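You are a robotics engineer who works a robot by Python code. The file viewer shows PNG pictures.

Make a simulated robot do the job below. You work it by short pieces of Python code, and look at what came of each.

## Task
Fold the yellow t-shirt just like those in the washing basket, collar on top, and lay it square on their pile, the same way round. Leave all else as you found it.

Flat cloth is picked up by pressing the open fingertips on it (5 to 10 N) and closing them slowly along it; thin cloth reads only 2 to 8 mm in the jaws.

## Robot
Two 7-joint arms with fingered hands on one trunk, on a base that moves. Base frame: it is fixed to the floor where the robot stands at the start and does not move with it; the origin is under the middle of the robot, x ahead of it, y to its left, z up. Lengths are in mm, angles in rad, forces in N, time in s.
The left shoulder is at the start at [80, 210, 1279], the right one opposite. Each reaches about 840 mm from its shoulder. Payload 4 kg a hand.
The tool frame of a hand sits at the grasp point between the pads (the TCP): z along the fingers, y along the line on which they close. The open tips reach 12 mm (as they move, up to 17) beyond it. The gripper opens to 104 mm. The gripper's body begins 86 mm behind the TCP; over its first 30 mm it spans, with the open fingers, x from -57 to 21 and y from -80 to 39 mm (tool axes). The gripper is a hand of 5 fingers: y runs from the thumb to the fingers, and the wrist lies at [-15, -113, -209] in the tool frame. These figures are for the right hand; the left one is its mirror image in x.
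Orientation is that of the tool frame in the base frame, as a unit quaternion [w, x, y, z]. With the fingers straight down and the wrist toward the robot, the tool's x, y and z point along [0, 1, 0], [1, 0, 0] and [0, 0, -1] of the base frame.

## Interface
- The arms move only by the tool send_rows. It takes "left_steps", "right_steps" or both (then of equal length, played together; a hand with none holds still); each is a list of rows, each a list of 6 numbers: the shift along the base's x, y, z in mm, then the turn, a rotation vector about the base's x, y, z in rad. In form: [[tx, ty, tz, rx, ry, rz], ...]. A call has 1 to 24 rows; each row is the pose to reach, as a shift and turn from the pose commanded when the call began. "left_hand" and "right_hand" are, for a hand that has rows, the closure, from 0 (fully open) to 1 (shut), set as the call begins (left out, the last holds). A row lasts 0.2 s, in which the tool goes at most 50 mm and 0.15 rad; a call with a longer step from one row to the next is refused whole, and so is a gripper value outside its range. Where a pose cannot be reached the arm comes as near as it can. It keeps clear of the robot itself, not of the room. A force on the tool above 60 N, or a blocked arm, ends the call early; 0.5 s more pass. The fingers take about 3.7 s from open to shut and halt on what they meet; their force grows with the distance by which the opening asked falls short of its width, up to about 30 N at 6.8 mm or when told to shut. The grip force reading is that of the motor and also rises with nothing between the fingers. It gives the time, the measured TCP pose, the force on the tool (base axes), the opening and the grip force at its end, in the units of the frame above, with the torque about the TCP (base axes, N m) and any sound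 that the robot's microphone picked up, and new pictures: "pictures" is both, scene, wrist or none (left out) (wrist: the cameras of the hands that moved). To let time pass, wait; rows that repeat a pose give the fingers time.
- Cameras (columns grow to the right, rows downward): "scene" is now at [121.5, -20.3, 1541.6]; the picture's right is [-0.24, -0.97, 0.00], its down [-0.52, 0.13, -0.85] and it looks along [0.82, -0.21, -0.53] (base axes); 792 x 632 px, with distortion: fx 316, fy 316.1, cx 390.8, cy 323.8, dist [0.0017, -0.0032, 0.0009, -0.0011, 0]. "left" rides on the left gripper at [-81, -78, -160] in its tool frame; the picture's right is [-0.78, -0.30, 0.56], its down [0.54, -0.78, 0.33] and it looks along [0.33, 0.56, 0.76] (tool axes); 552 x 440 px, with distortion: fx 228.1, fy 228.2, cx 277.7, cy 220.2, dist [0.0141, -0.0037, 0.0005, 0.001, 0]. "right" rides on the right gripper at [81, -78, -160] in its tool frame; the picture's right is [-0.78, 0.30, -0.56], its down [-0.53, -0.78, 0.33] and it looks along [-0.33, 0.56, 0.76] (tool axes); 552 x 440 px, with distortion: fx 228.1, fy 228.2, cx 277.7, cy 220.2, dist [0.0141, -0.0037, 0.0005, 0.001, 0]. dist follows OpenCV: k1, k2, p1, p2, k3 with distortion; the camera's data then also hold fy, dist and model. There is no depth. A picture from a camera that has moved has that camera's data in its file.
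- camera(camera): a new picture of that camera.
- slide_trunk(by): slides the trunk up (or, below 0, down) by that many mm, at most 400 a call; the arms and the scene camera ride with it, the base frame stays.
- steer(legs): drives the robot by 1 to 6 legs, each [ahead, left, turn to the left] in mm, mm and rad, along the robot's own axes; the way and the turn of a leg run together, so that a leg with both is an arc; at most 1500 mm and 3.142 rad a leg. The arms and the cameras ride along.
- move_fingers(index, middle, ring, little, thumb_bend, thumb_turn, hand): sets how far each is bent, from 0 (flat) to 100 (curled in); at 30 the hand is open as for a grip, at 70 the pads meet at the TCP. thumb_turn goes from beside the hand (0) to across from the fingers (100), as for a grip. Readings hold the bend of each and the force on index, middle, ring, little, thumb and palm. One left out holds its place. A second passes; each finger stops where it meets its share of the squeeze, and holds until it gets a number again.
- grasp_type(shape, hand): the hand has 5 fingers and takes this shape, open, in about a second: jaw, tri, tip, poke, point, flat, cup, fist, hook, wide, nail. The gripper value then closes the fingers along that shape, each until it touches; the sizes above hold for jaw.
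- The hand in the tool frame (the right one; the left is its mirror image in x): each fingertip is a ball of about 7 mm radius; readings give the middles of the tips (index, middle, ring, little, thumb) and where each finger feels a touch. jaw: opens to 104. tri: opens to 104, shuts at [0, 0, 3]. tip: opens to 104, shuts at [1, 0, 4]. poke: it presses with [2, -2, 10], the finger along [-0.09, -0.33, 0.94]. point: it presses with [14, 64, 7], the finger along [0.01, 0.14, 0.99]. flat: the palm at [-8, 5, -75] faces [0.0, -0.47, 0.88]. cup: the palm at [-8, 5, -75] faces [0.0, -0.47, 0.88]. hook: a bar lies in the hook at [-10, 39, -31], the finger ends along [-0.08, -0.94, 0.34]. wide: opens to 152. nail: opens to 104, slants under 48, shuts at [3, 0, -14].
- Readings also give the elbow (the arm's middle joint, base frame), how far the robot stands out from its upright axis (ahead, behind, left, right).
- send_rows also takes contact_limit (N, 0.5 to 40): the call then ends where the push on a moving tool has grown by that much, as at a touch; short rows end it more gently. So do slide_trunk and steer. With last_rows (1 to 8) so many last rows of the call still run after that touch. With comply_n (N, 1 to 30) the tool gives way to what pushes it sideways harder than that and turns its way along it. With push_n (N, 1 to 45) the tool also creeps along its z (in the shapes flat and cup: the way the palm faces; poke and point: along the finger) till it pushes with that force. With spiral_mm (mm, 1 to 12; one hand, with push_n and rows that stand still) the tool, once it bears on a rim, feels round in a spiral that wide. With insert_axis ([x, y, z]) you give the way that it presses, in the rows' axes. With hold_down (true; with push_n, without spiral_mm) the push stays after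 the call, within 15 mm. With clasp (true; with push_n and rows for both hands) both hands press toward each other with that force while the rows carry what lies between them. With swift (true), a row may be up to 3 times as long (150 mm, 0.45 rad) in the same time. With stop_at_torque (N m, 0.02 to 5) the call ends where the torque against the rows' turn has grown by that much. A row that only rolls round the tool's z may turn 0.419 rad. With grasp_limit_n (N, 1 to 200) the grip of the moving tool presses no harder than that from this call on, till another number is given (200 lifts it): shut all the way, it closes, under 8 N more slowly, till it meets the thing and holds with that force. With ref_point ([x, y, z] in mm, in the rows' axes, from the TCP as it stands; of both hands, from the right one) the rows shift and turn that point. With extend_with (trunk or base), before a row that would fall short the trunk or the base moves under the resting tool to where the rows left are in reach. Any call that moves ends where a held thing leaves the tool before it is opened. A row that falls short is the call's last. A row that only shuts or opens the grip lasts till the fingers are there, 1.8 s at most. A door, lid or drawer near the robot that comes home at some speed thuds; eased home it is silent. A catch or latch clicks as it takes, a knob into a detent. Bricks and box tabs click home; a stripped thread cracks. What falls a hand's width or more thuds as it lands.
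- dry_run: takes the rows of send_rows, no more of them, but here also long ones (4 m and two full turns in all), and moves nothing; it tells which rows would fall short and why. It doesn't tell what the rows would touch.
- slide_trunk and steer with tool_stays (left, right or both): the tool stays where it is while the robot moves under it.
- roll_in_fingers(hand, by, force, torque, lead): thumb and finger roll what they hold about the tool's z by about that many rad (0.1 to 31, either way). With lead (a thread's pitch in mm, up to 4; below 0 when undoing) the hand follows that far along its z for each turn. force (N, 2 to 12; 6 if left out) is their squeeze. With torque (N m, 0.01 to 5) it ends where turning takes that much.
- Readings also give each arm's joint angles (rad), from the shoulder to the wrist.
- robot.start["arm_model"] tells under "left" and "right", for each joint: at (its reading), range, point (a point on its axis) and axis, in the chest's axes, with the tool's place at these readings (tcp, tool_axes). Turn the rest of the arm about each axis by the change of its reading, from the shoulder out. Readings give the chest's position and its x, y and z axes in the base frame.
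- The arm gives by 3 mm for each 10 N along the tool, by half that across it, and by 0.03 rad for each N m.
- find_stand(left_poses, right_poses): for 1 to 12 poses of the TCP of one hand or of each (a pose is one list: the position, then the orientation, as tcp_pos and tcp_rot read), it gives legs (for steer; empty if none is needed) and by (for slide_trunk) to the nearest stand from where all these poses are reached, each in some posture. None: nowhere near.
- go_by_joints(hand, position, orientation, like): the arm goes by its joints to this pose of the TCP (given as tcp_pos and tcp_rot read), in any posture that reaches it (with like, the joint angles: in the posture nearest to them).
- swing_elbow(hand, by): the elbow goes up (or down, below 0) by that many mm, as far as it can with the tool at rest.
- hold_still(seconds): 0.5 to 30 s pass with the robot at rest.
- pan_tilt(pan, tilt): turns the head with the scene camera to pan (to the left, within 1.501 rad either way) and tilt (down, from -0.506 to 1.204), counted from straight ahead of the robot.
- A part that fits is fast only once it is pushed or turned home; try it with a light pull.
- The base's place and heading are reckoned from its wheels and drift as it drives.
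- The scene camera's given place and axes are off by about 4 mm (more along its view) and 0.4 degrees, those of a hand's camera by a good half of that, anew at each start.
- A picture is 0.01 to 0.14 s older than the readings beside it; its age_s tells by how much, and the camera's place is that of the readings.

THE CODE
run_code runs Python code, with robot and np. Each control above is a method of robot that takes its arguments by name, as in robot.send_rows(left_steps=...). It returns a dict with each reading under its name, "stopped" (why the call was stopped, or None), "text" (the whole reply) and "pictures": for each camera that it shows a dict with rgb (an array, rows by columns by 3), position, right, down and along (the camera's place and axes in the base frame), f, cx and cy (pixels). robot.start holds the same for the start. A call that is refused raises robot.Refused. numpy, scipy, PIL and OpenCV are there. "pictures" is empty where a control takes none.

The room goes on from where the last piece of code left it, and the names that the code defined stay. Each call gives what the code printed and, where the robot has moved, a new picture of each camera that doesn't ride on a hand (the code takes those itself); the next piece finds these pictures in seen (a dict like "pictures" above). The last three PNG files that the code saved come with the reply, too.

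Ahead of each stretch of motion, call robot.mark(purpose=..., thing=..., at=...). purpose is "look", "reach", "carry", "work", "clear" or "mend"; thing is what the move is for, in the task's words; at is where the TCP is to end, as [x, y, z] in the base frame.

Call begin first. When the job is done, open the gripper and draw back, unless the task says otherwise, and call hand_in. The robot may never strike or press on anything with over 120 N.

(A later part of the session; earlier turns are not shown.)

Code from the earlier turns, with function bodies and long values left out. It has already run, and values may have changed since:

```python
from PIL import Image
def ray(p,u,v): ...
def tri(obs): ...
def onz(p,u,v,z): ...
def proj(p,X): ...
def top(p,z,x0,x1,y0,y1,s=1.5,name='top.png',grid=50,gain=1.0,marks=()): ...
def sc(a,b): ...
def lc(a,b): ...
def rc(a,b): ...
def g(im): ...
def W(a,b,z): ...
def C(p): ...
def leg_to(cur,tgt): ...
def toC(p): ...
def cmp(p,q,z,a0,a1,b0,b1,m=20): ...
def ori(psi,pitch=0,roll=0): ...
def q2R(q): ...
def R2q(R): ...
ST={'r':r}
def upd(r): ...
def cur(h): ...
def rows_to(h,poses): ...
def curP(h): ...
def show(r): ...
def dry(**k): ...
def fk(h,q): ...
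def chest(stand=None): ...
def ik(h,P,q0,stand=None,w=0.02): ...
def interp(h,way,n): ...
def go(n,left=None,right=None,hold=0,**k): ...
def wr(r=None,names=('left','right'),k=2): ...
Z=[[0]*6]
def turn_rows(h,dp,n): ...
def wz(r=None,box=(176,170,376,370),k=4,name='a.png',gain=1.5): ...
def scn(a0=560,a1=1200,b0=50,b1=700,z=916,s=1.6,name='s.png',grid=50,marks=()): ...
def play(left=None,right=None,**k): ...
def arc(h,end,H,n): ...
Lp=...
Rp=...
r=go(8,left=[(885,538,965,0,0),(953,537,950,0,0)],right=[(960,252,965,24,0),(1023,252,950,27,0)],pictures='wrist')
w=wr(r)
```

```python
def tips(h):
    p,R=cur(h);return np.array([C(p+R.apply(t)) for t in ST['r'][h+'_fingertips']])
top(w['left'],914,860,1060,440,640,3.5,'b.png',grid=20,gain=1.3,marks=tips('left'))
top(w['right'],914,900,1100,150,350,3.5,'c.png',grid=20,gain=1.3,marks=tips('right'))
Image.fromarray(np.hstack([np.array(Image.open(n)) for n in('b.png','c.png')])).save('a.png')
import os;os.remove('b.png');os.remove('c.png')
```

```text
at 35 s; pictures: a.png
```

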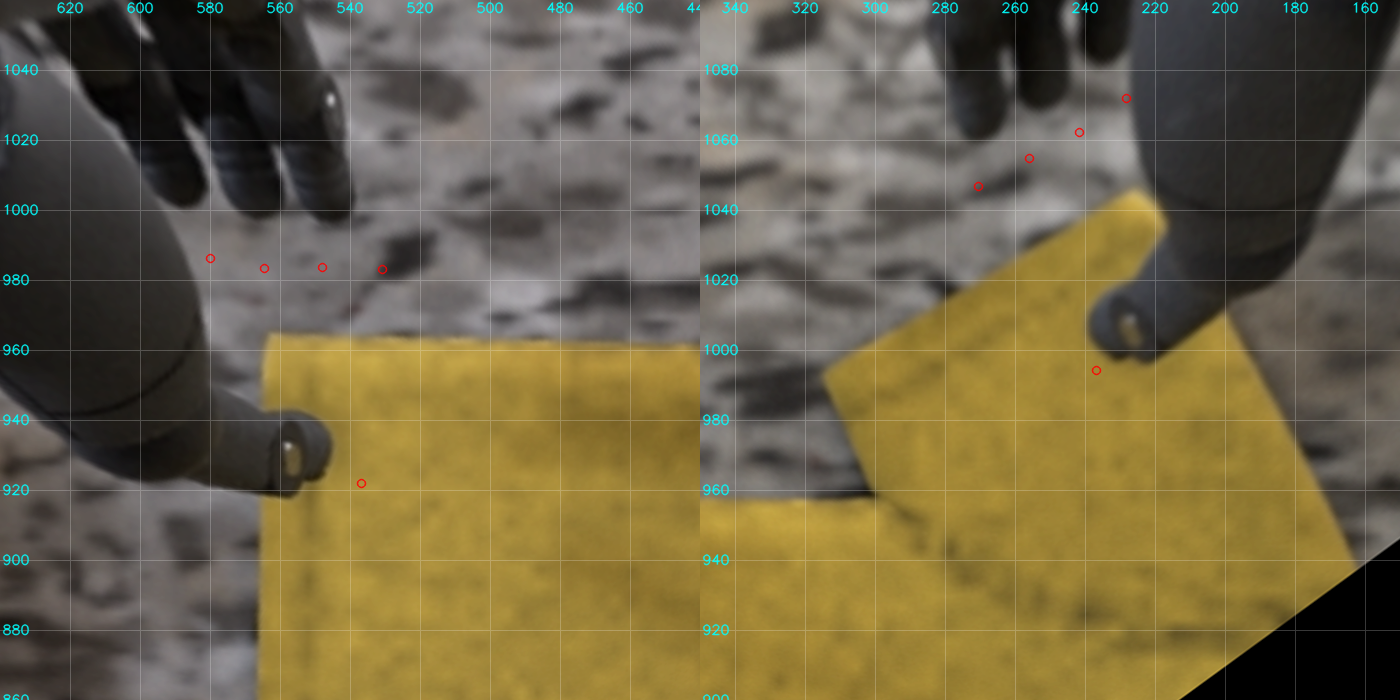

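```python
r=go(4,left=[(958,539,925,0,0)],right=[(1026,254,925,27,0)])
r=robot.send_rows(left_steps=Z*4,right_steps=Z*4,push_n=7);show(r)
r=robot.send_rows(left_steps=Z*9,right_steps=Z*9,push_n=7,left_hand=1,right_hand=1,pictures='wrist');show(r)
print(r['left_fingertips'],r['right_fingertips'])
w=wz(r);S8=scn()
```

```text
t 36.7 stopped None
left [958.1 538.6 925.4  -0.1   0.1  -0.3] F [-0.1, -0.3, 1.3] w 47.1 gf 0.0 ff [0.0, 0.0, 0.0, 0.1, 0.0, 0.0] elb [ 577.4  695.5 1092. ]
right [1026.7  254.7  925.5   27.2    0.2   -0. ] F [-0.9, -0.6, 2.0] w 46.4 gf 0.1 ff [0.1, 0.1, 0.0, 0.0, 0.0, 0.1] elb [ 633.6  132.7 1159. ]
t 38.0 stopped None
left [958.1 538.  922.9  -0.1   0.1  -0.3] F [1.1, 0.2, 6.8] w 46.7 gf 0.1 ff [0.1, 0.0, 0.0, 0.0, 0.0, 0.0] elb [ 578.1  693.6 1092. ]
right [1026.3  255.   923.1   27.2    0.1    0.1] F [-1.4, -1.7, 5.8] w 46.4 gf 0.1 ff [0.1, 0.0, 0.1, 0.1, 0.1, 0.1] elb [ 634.8  135.2 1159. ]
t 42.4 stopped None
left [957.8 538.3 923.5  -0.1   0.2  -0.3] F [0.1, -0.2, 6.3] w 0.0 gf 29.8 ff [0.1, 0.0, 0.0, 0.0, 0.0, 0.0] elb [ 578.1  693.6 1092. ]
right [1026.5  255.2  922.5   27.2    0.4    0.1] F [-1.7, -0.8, 7.2] w 0.0 gf 30.2 ff [0.1, 2.2, 0.0, 0.0, 0.0, 0.0] elb [ 634.5  136.2 1159. ]
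[[-6.1, 2.7, 3.6], [8.3, 2.5, 5.1], [28.4, 0.5, -0.2], [43.4, 2.3, -12.3], [-0.9, -8.1, 3.5]] [[6.1, 0.1, 1.9], [-12.4, 1.2, 2.7], [-27.1, -2.2, 1.3], [-42.7, 2.3, -12.2], [-2.2, -5.6, 1.0]]
at 44 s; pictures: scene, a.png, s.png
```

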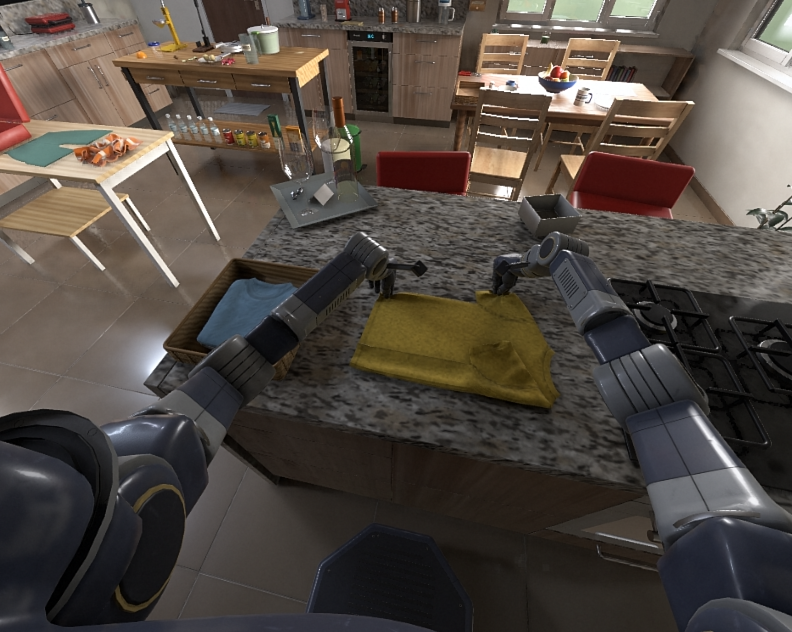

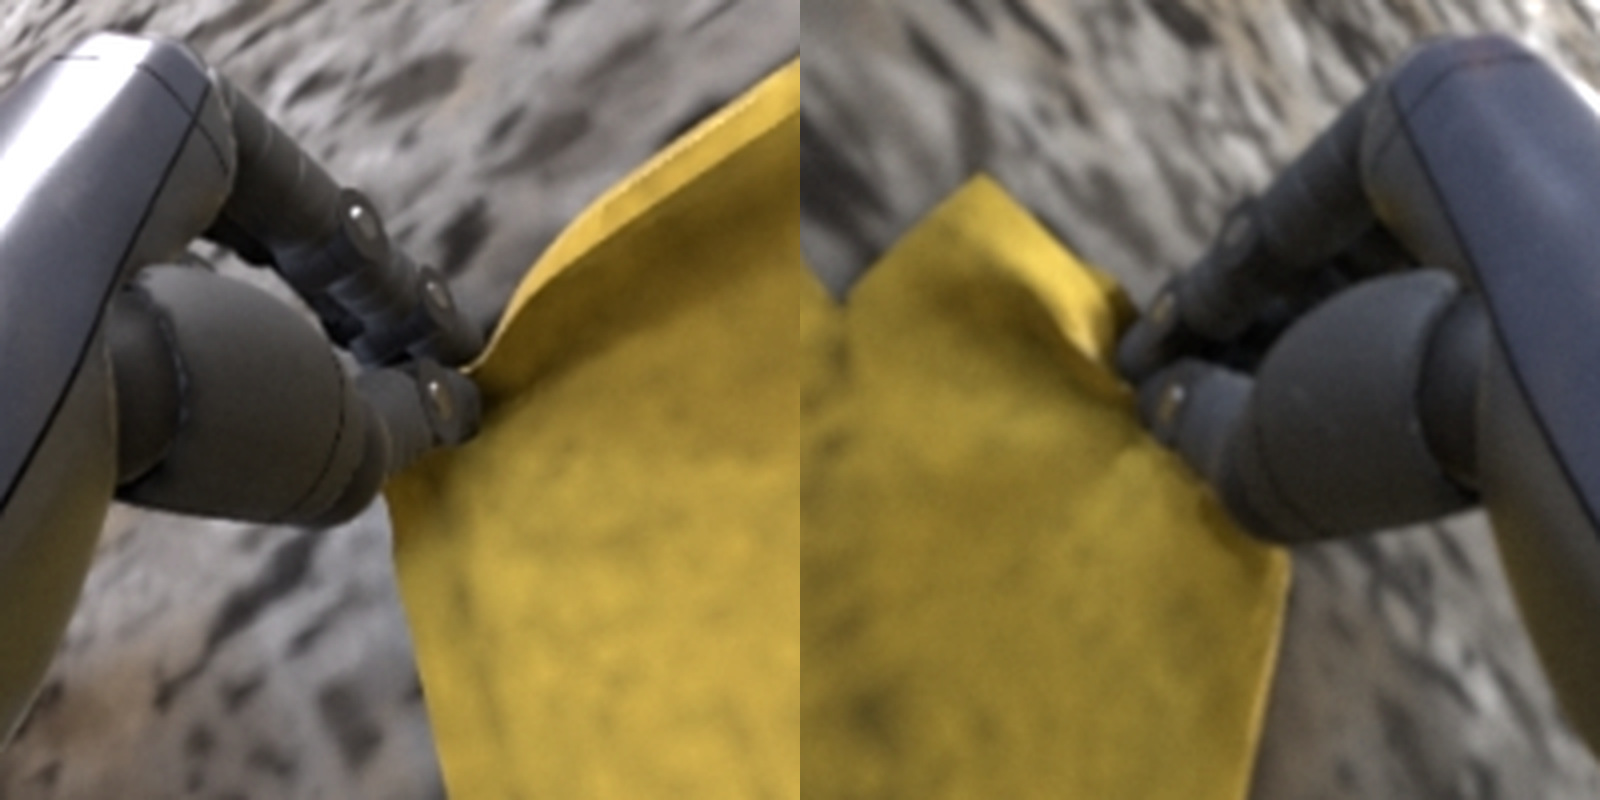

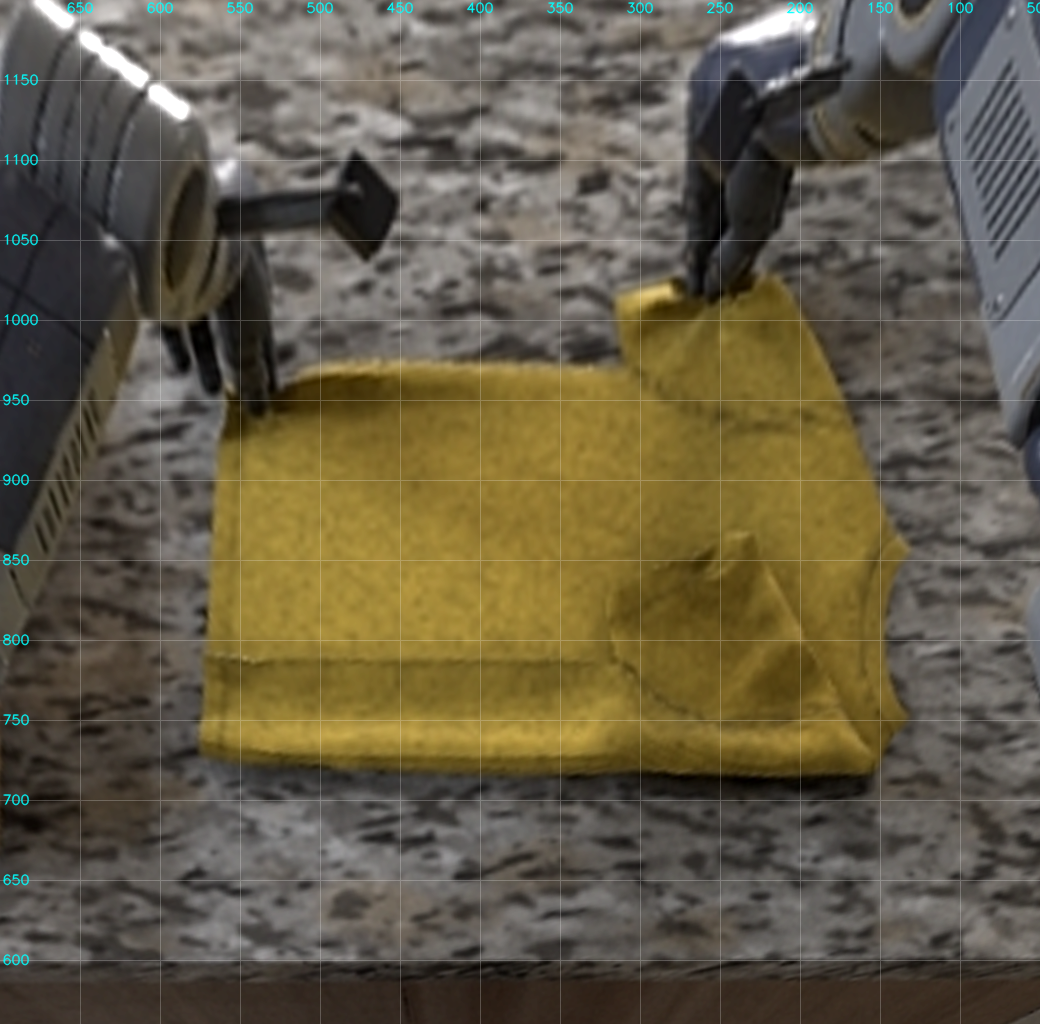

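```python
robot.mark(purpose='work',thing='yellow t-shirt: fold the far side in',at=W(783,262,945).tolist())
Lp=arc('left',(863,541,940,0,20),42,18);Rp=arc('right',(784,261,945,-22,20),90,18)
dry(left=Lp,right=Rp)
r=play(Lp,Rp,pictures='wrist')
w=wr(r);S9=scn()
```

```text
every row is in reach
left fingertips at the last pose, as now bent (base frame): [[995.0, 220.0, 934.0], [1000.0, 233.0, 933.0], [1002.0, 254.0, 936.0], [1005.0, 269.0, 948.0], [987.0, 230.0, 931.0]]
right fingertips at the last pose, as now bent (base frame): [[830.0, -8.0, 938.0], [819.0, -22.0, 938.0], [807.0, -32.0, 940.0], [795.0, -43.0, 953.0], [820.0, -10.0, 938.0]]
t 49.0 stopped None
left [862.7 541.6 935.7   0.1  19.6  -0.2] F [0.6, 0.1, 2.2] w 0.0 gf 30.0 ff [0.0, 0.0, 0.1, 0.0, 0.0, 0.1] elb [ 434.4  698.7 1003. ]
right [782.9 260.2 941.2 -22.1  19.4   0.1] F [0.9, -1.1, 1.6] w 0.0 gf 2.9 ff [0.0, 0.1, 0.0, 0.0, 0.0, 0.0] elb [ 429.5   95.5 1000. ]
at 49 s; pictures: scene, left.png, right.png, s.png
```

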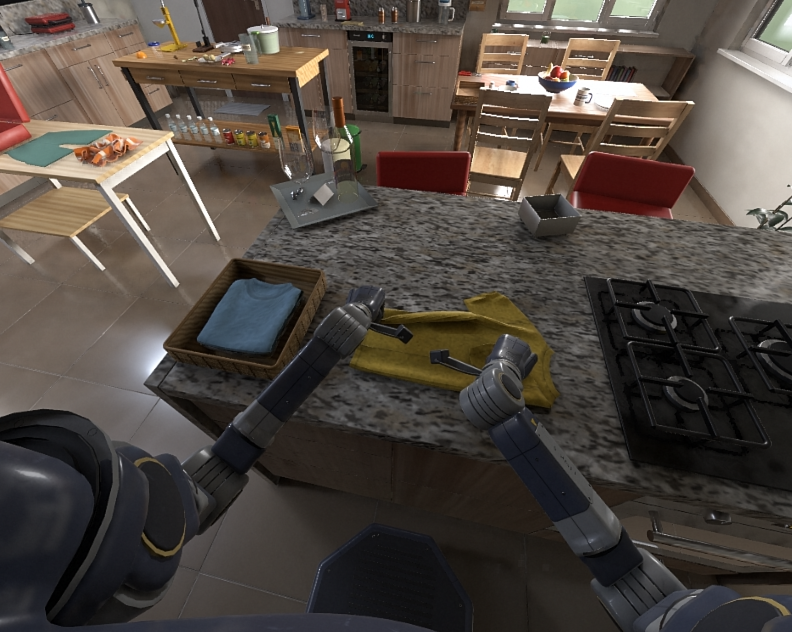

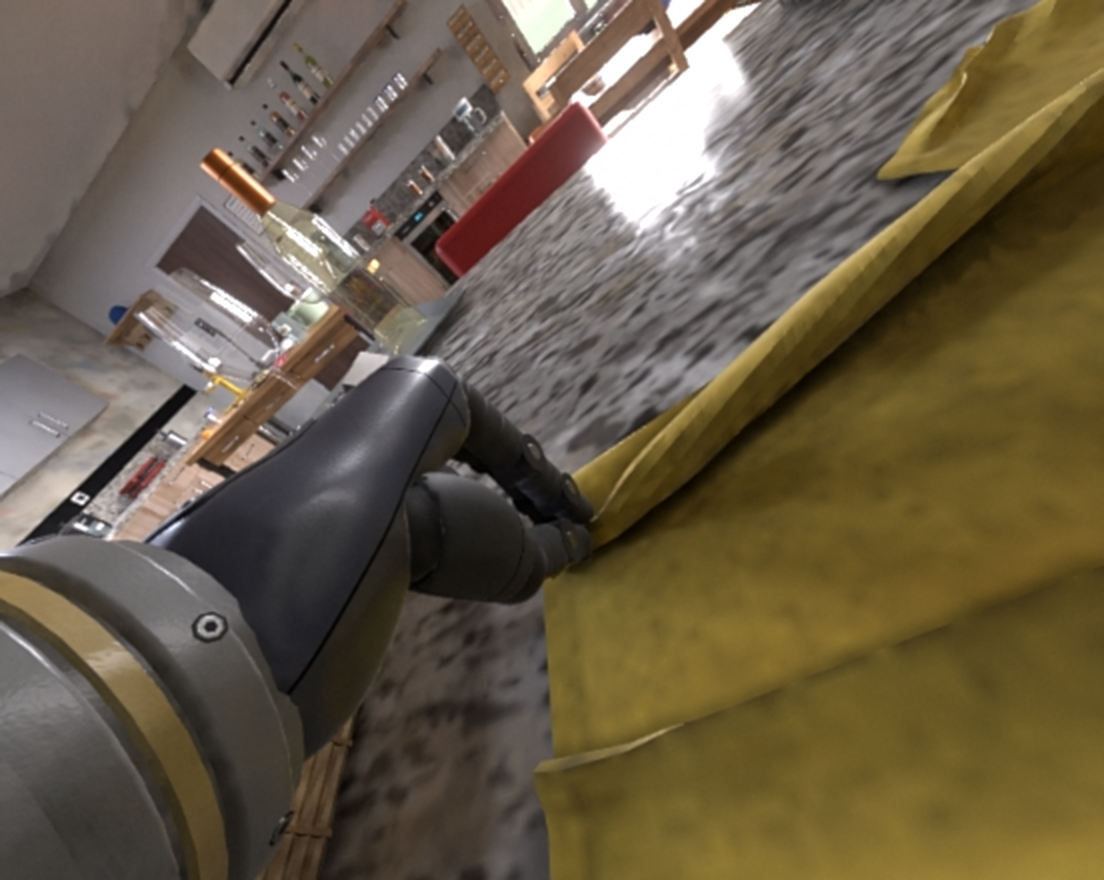

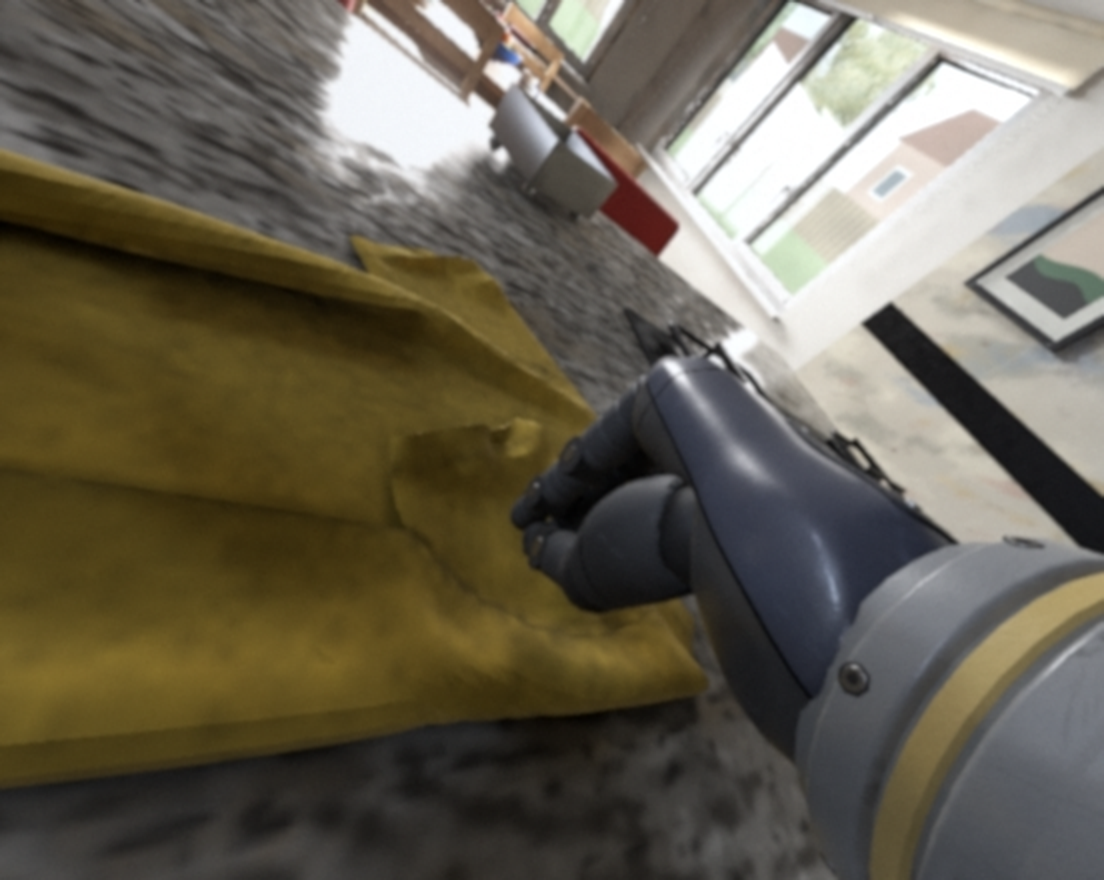

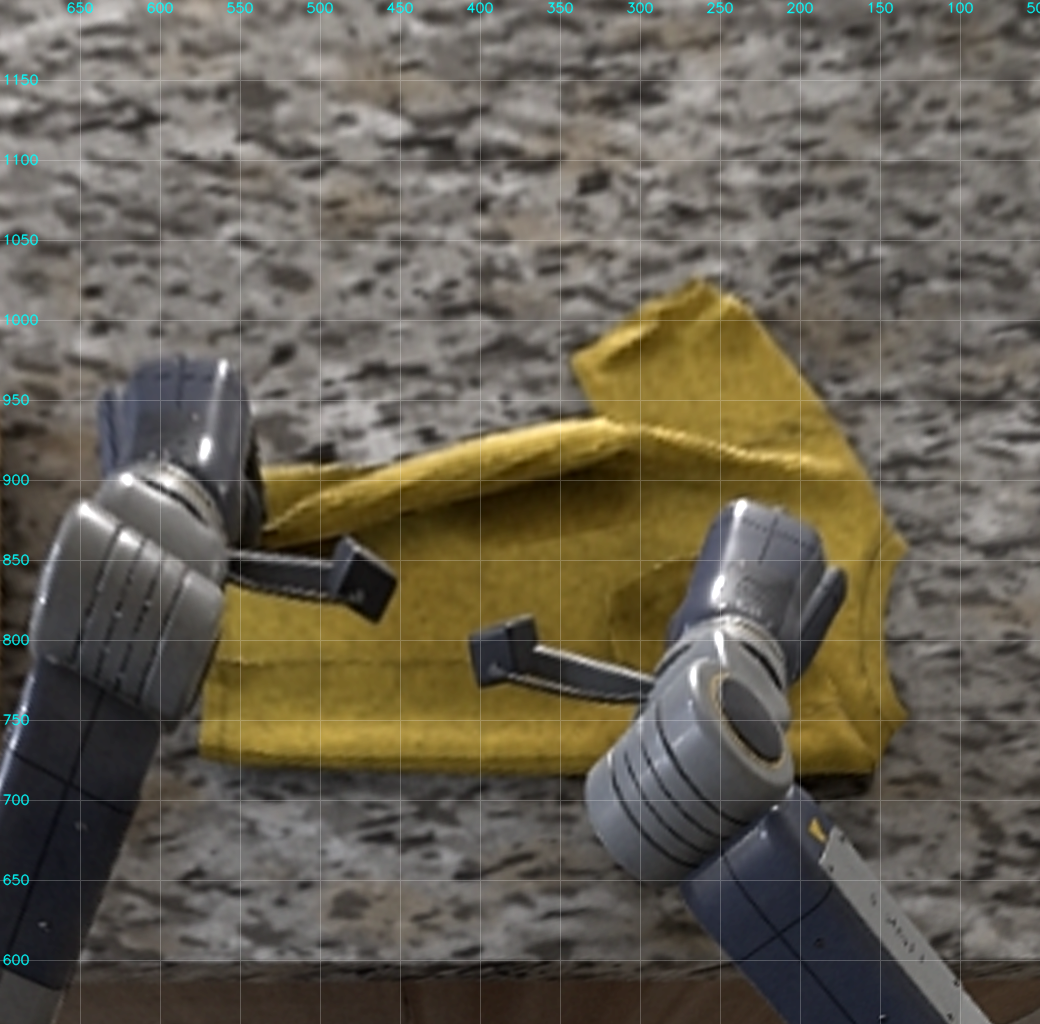

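```python
print(r['text'][:200]);print(r['right_fingertips'],r['left_fingertips'])
robot.mark(purpose='mend',thing='far sleeve of the yellow t-shirt',at=W(1000,275,923).tolist())
r=go(11,right=[(800,261,975,-15,16),(900,268,990,10,6),(998,272,958,30,0)],right_hand=.42,pictures='wrist')
w=wr(r,names=('right',))
top(w['right'],916,860,1100,140,380,4,'c.png',grid=20,gain=1.4,marks=tips('right'));print(tips('right'))
```

```text
time_s: 49.0
left_tcp_pos: [992.8, 227.9, 935.7]
left_tcp_rot: [0.14, 0.803, 0.571, 0.097]
left_contact_force: [0.6, 0.1, 2.2]
left_ft_torque: [-0.08, 0.15, -0.09]
left_gripper_width: 0.0
left_gripper
[[7.3, 1.9, 4.1], [-11.8, 3.2, 4.3], [-27.0, 2.8, 0.9], [-43.6, 6.1, -11.9], [-1.8, -4.8, 1.0]] [[-6.1, 2.7, 3.6], [8.3, 2.5, 5.1], [28.4, 0.5, -0.2], [43.4, 2.3, -12.3], [-0.9, -8.1, 3.5]]
t 51.8 stopped None
left [862.5 541.3 936.1   0.1  19.6  -0.2] F [0.5, -0.3, 1.9] w 0.0 gf 30.2 ff [0.0, 0.0, 0.0, 0.0, 0.0, 0.0] elb [ 433.5  698.3 1003. ]
right [998.6 271.4 958.3  29.9   0.4   0.3] F [0.8, 0.2, 1.1] w 59.3 gf 0.1 ff [0.0, 0.1, 0.0, 0.1, 0.0, 0.0] elb [ 620.4  100.6 1151. ]
[[1028.3  295.5  955.3]
 [1036.4  279.5  954.3]
 [1044.7  265.8  958.4]
 [1053.3  253.9  970.7]
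 [ 966.3  252.3  954.3]]
at 52 s; pictures: scene, right.png, c.png
```

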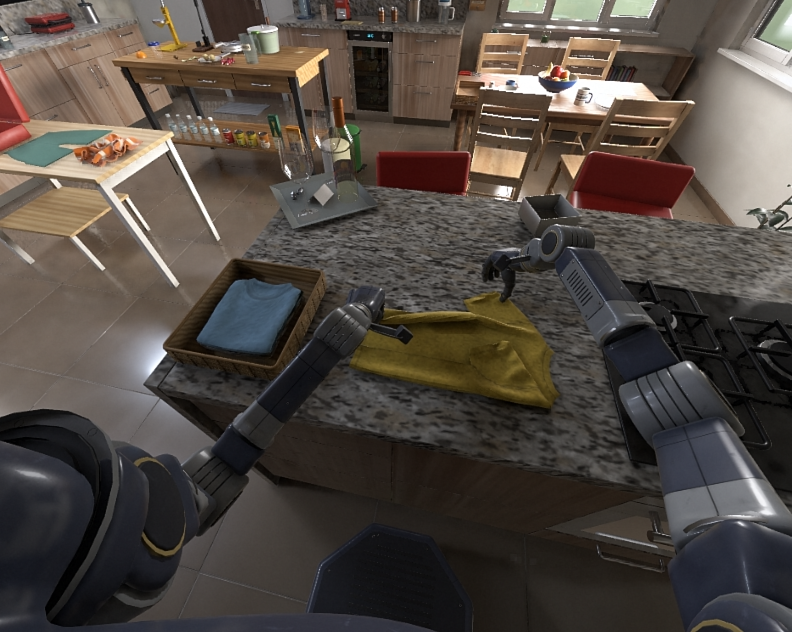

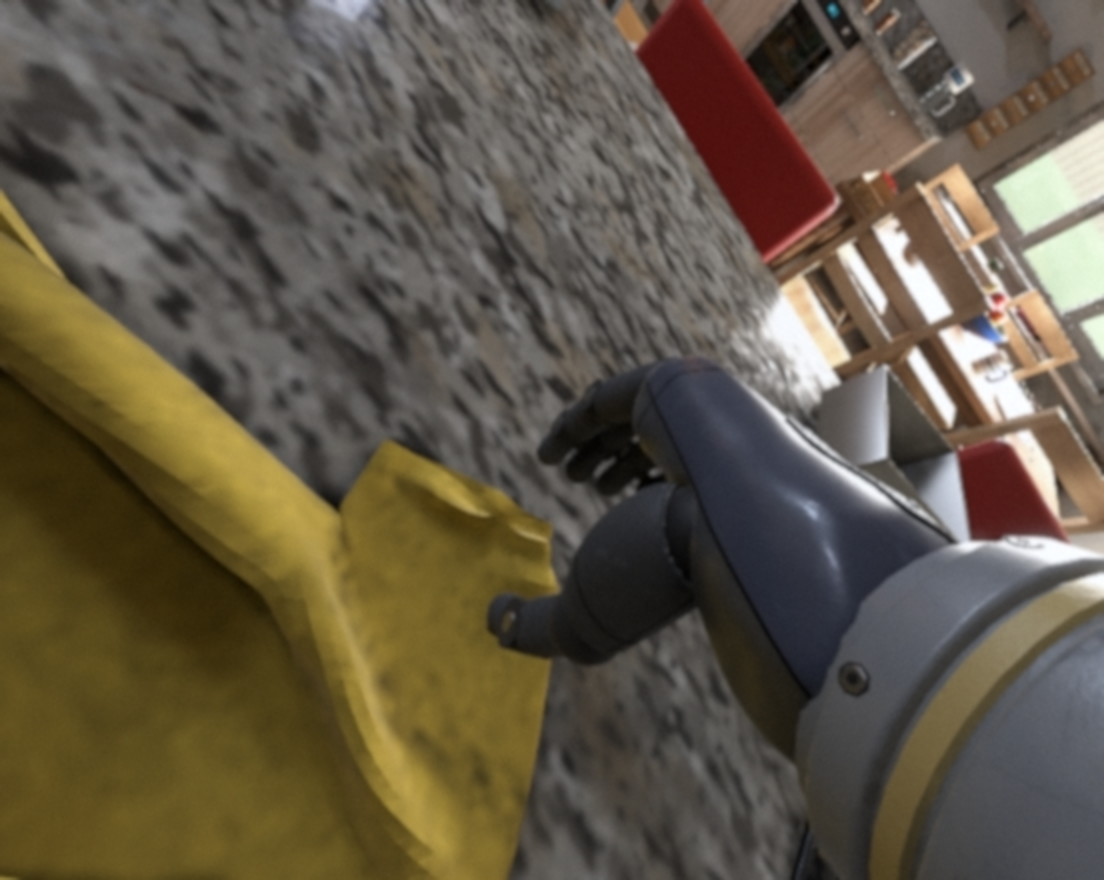

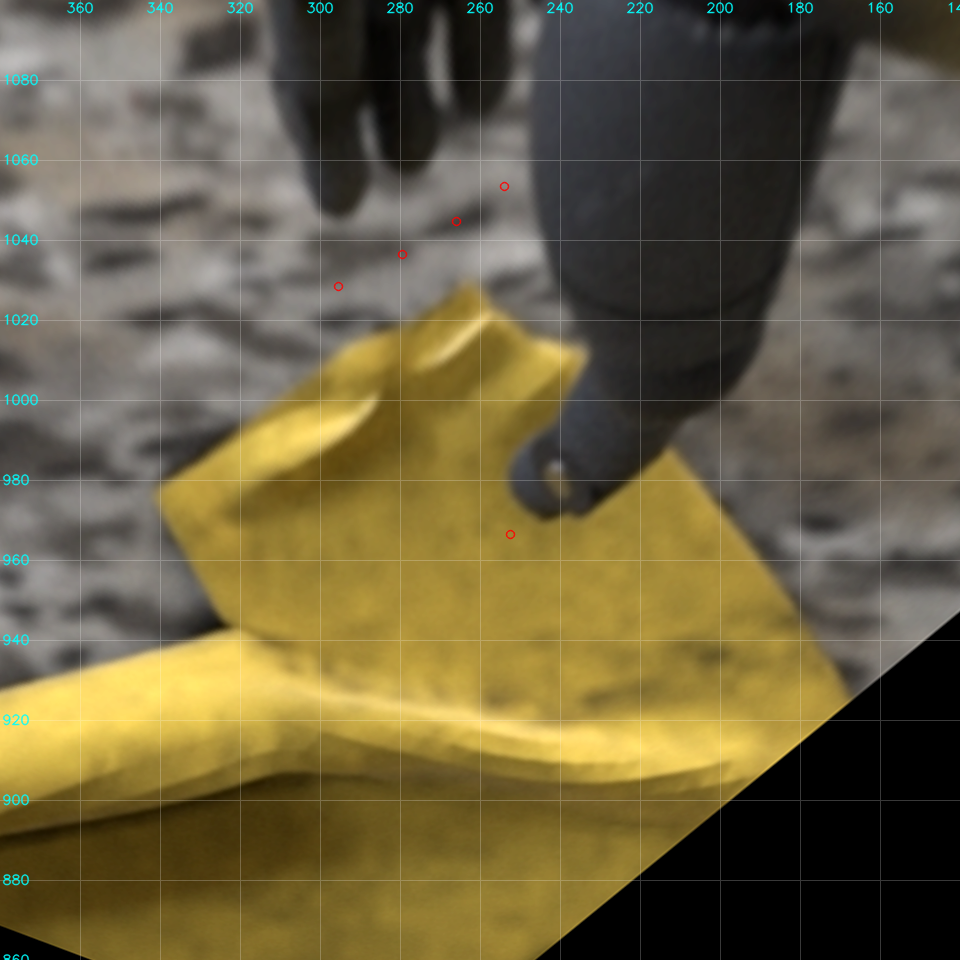

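```python
r=go(4,right=[(1000,275,925,31,0)])
r=robot.send_rows(right_steps=Z*4,push_n=8);show(r)
r=robot.send_rows(right_steps=Z*10,push_n=8,right_hand=1,pictures='wrist');show(r)
print(r['right_fingertips'])
w=wz(r);S10=scn()
```

```text
t 53.0 stopped None
left [862.7 541.4 935.9   0.1  19.6  -0.2] F [0.5, -0.2, 1.9] w 0.0 gf 29.9 ff [0.0, 0.0, 0.0, 0.0, 0.1, 0.0] elb [ 433.5  698.3 1003. ]
right [1000.7  275.1  923.9   30.9   -0.    -0.2] F [-0.4, 0.8, 1.5] w 59.3 gf 0.1 ff [0.1, 0.1, 0.0, 0.1, 0.1, 0.0] elb [ 621.2  113.5 1143. ]
t 54.1 stopped None
left [862.3 541.7 935.9   0.1  19.6  -0.2] F [0.5, -0.3, 1.8] w 0.0 gf 29.6 ff [0.0, 0.0, 0.0, 0.1, 0.0, 0.0] elb [ 433.5  698.3 1003. ]
right [1000.6  275.8  922.1   30.9   -0.1   -0.2] F [-0.5, -0.1, 7.6] w 59.3 gf 0.0 ff [0.3, 0.1, 0.1, 0.1, 0.0, 0.0] elb [ 621.5  115.8 1143. ]
t 59.0 stopped None
left [862.6 541.4 935.9   0.1  19.6  -0.2] F [-0.2, -0.7, 1.5] w 0.0 gf 30.1 ff [0.1, 0.1, 0.0, 0.1, 0.1, 0.1] elb [ 434.8  697.7 1003. ]
right [1000.4  275.2  921.2   30.9    0.1   -0.2] F [-1.2, -0.3, 8.2] w 0.0 gf 30.1 ff [0.0, 0.0, 0.0, 0.0, 0.1, 0.0] elb [ 620.5  115.4 1142. ]
[[5.2, -0.9, 2.5], [-10.6, -3.2, 3.2], [-27.5, -0.3, 0.7], [-41.6, 0.9, -12.3], [-0.2, -14.6, 1.0]]
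at 59 s; pictures: scene, a.png, s.png
```

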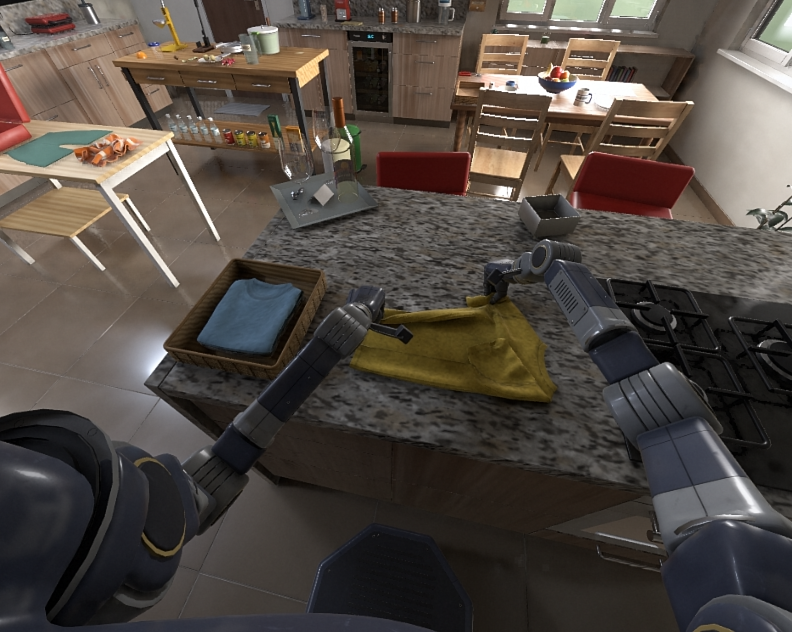

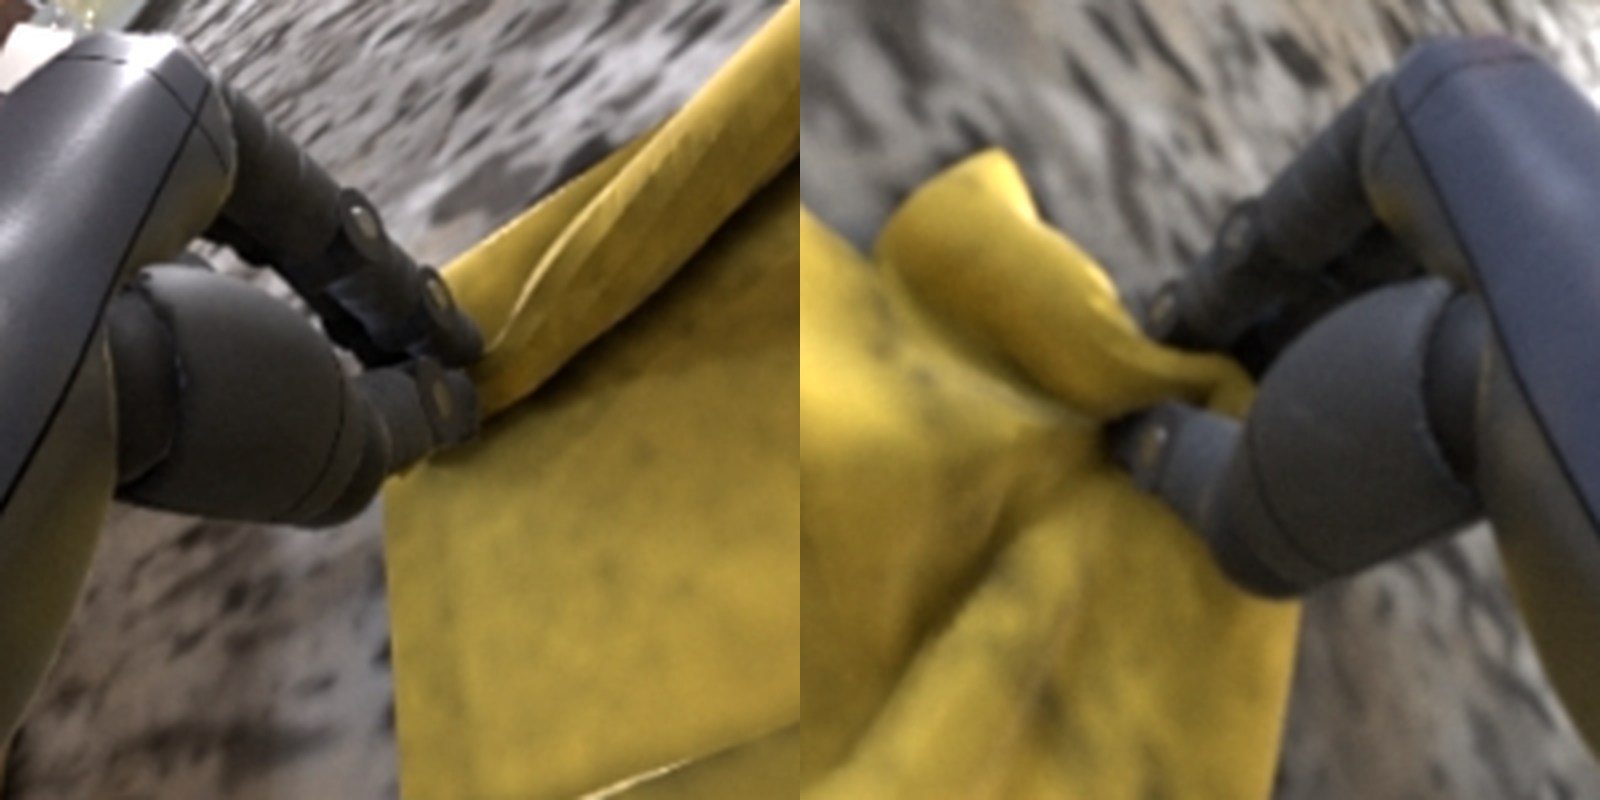

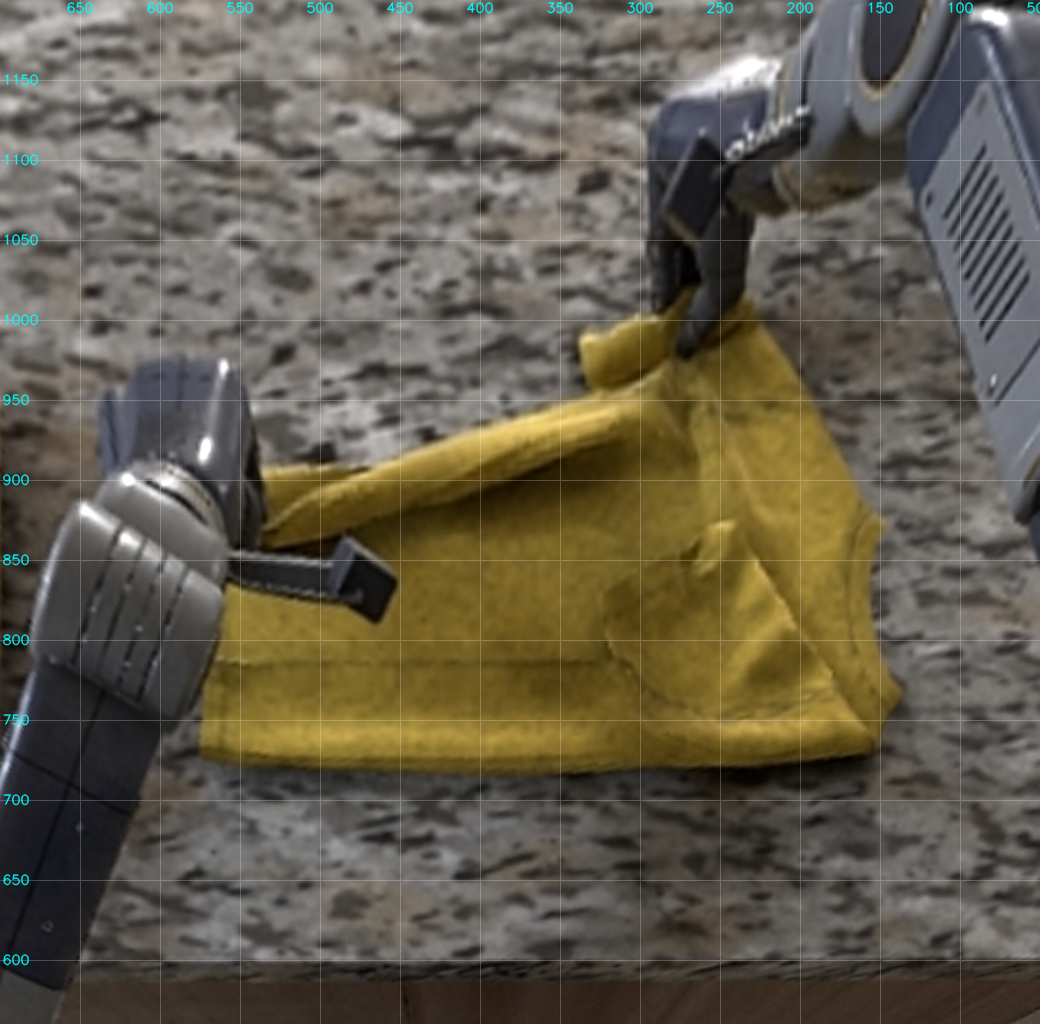

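```python
robot.mark(purpose='work',thing='yellow t-shirt: fold the far side in',at=W(805,254,947).tolist())
Rp=arc('right',(806,254,948,-20,20),72,18)
for P in Rp:
    d2=297**2-(P[0]-862)**2-(P[2]-945)**2
    P[1]=min(275,541-np.sqrt(d2))
Rp[-1][1]=251;Rp[-2][1]=251
print(np.array(Rp).round(0))
Lp=[(862,541,936+14*np.sin(np.pi*t)+3*t,0,20) for t in np.linspace(0,1,19)[1:]]
r=play(Lp,Rp,pictures='wrist')
w=wr(r);S11=scn()
```

```text
[[ 998.  275.  930.   29.    1.   -0.]
 [ 994.  275.  940.   27.    2.   -0.]
 [ 988.  272.  951.   24.    3.   -0.]
 [ 980.  269.  963.   22.    4.   -0.]
 [ 969.  265.  975.   19.    5.   -0.]
 [ 955.  262.  986.   15.    6.   -0.]
 [ 939.  259.  996.   12.    7.   -0.]
 [ 922.  256. 1003.    9.    9.   -0.]
 [ 903.  253. 1007.    5.   10.   -0.]
 [ 885.  252. 1008.    2.   11.   -0.]
 [ 867.  250. 1005.   -1.   13.   -0.]
 [ 851.  249. 1000.   -5.   14.   -0.]
 [ 838.  249.  993.   -8.   15.   -0.]
 [ 827.  249.  984.  -11.   16.   -0.]
 [ 818.  249.  975.  -13.   17.   -0.]
 [ 812.  249.  965.  -16.   18.   -0.]
 [ 808.  251.  956.  -18.   19.   -0.]
 [ 806.  251.  948.  -20.   20.    0.]]
t 63.7 stopped None
left [862.3 541.  939.3  -0.2  19.9   0.4] F [-1.8, 0.9, 1.0] w 0.0 gf 30.3 ff [0.0, 0.0, 0.1, 0.1, 0.0, 0.1] elb [ 435.1  696.8 1002. ]
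right [805.7 251.3 945.  -19.6  20.1  -0.3] F [1.8, -0.3, 1.4] w 0.0 gf 29.7 ff [0.0, 0.0, 0.0, 0.1, 0.1, 0.1] elb [ 433.9   94.9 1001. ]
at 64 s; pictures: scene, left.png, right.png, s.png
```

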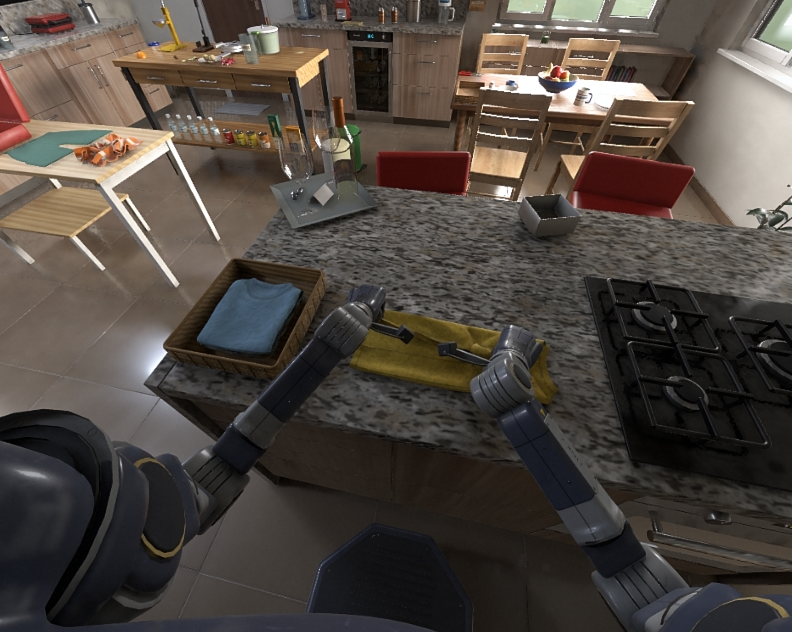

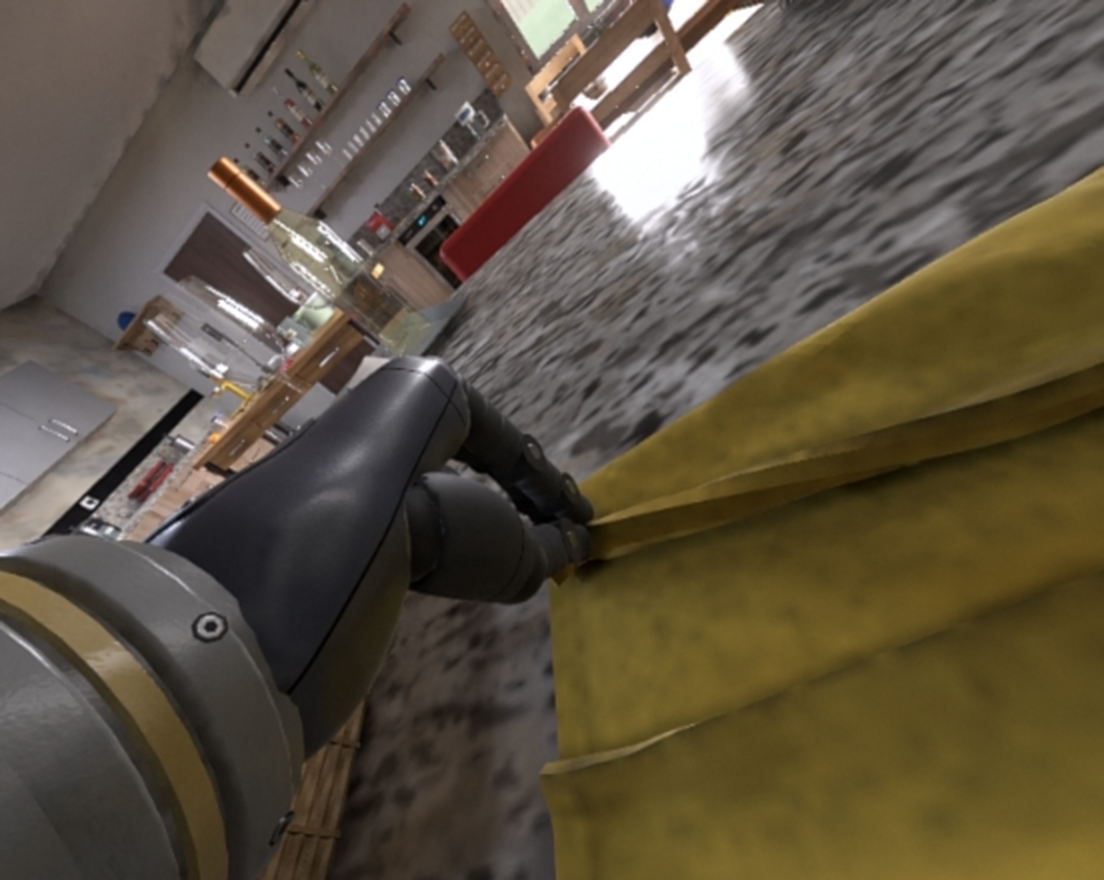

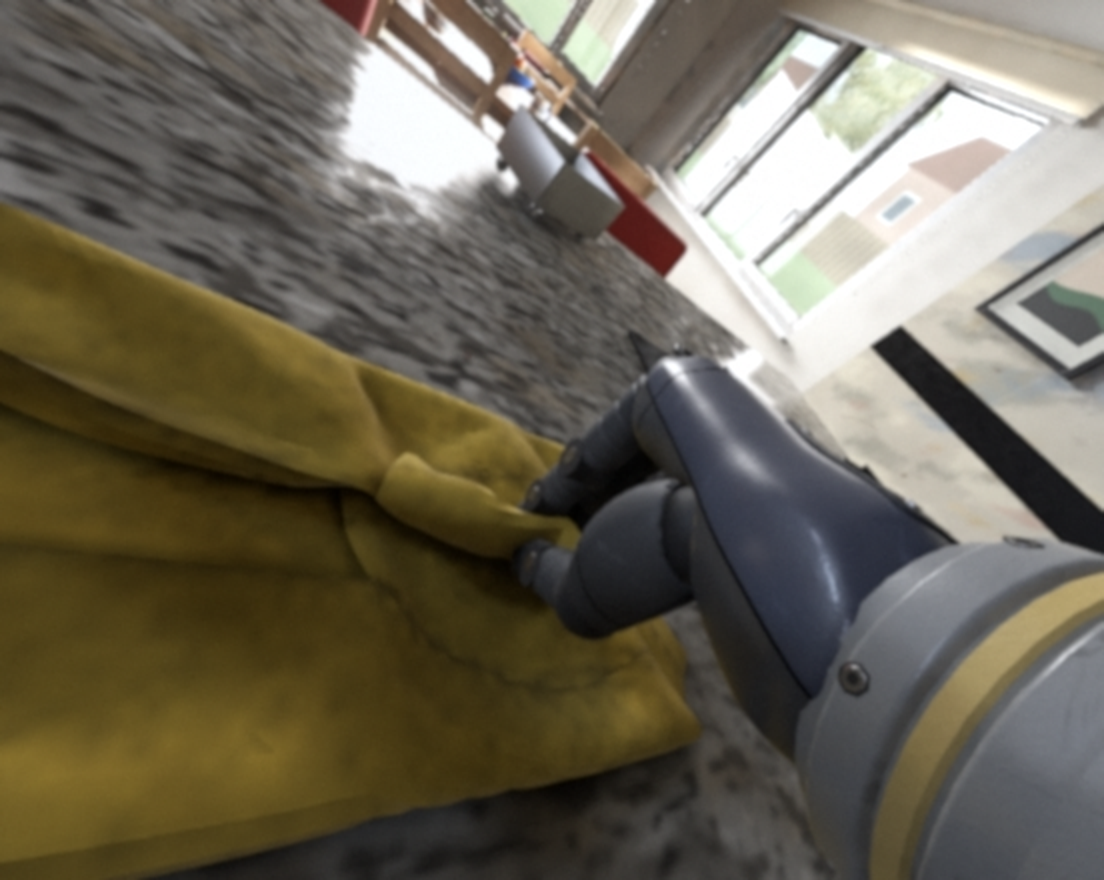

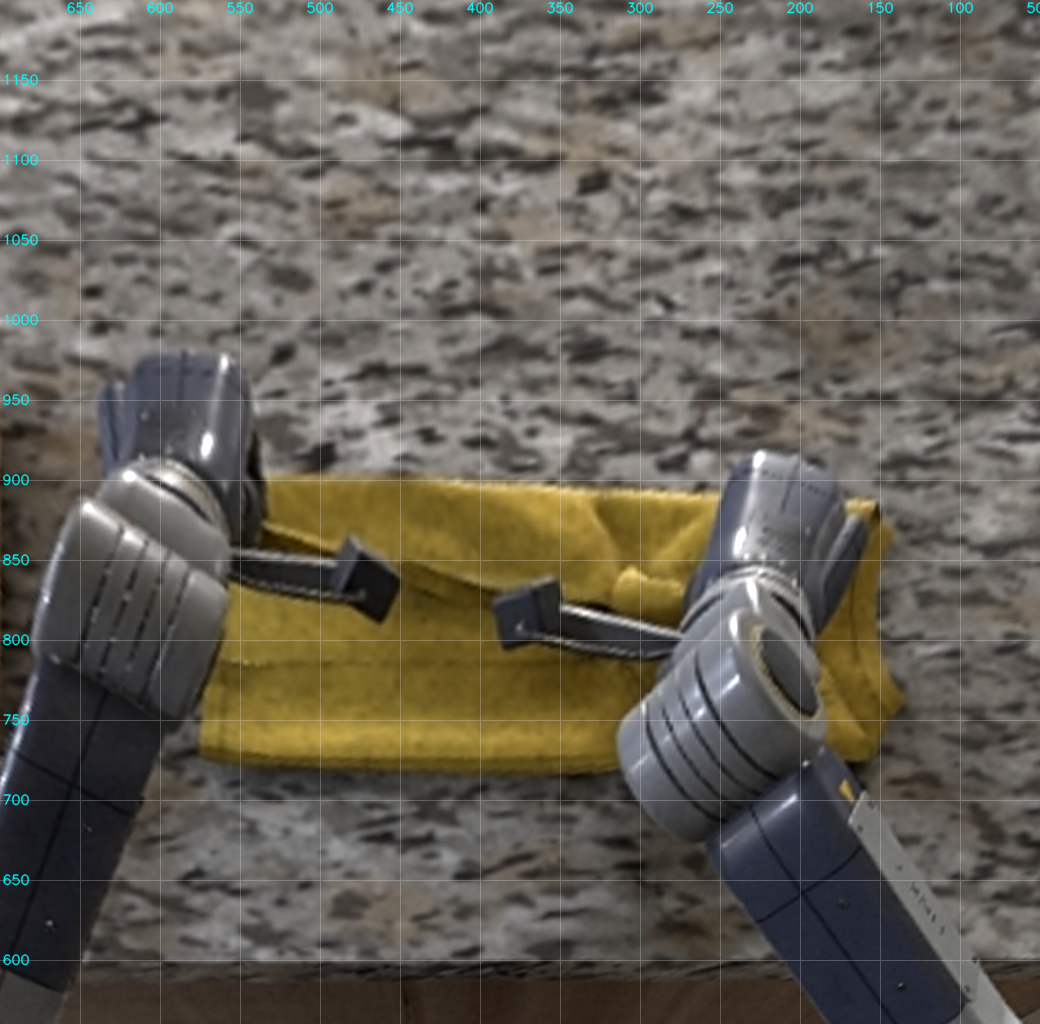

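```python
robot.mark(purpose='mend',thing='far crease of the yellow t-shirt',at=W(832,251,946).tolist())
Rp=[(811,251,956,-18,19),(822,251,972,-15,17),(841,250,988,-11,14),(866,250,998,-6,11),(893,251,1000,-1,8),(917,253,993,3,6),(934,256,981,6,4),(938,257,975,6,4),(928,255,979,4,6),(910,253,984,1,8),(890,252,985,-3,11),(870,251,980,-8,14),(853,251,971,-13,17),(841,251,960,-17,19),(835,251,951,-19,20),(833,251,946,-20,20)]
r=play(None,Rp,pictures='wrist')
w=wr(r,names=('right',));S12=scn()
```

```text
t 67.4 stopped None
left [862.5 540.8 939.4  -0.1  20.    0.4] F [-1.5, 1.1, 0.8] w 0.0 gf 30.1 ff [0.1, 0.0, 0.0, 0.0, 0.0, 0.1] elb [ 435.1  696.8 1002. ]
right [832.6 250.6 945.3 -20.2  19.8  -0.1] F [0.9, -0.2, 3.3] w 0.0 gf 30.8 ff [0.0, 0.0, 0.0, 0.0, 0.0, 0.0] elb [ 458.2   94.9 1009. ]
at 69 s; pictures: scene, right.png, s.png
```

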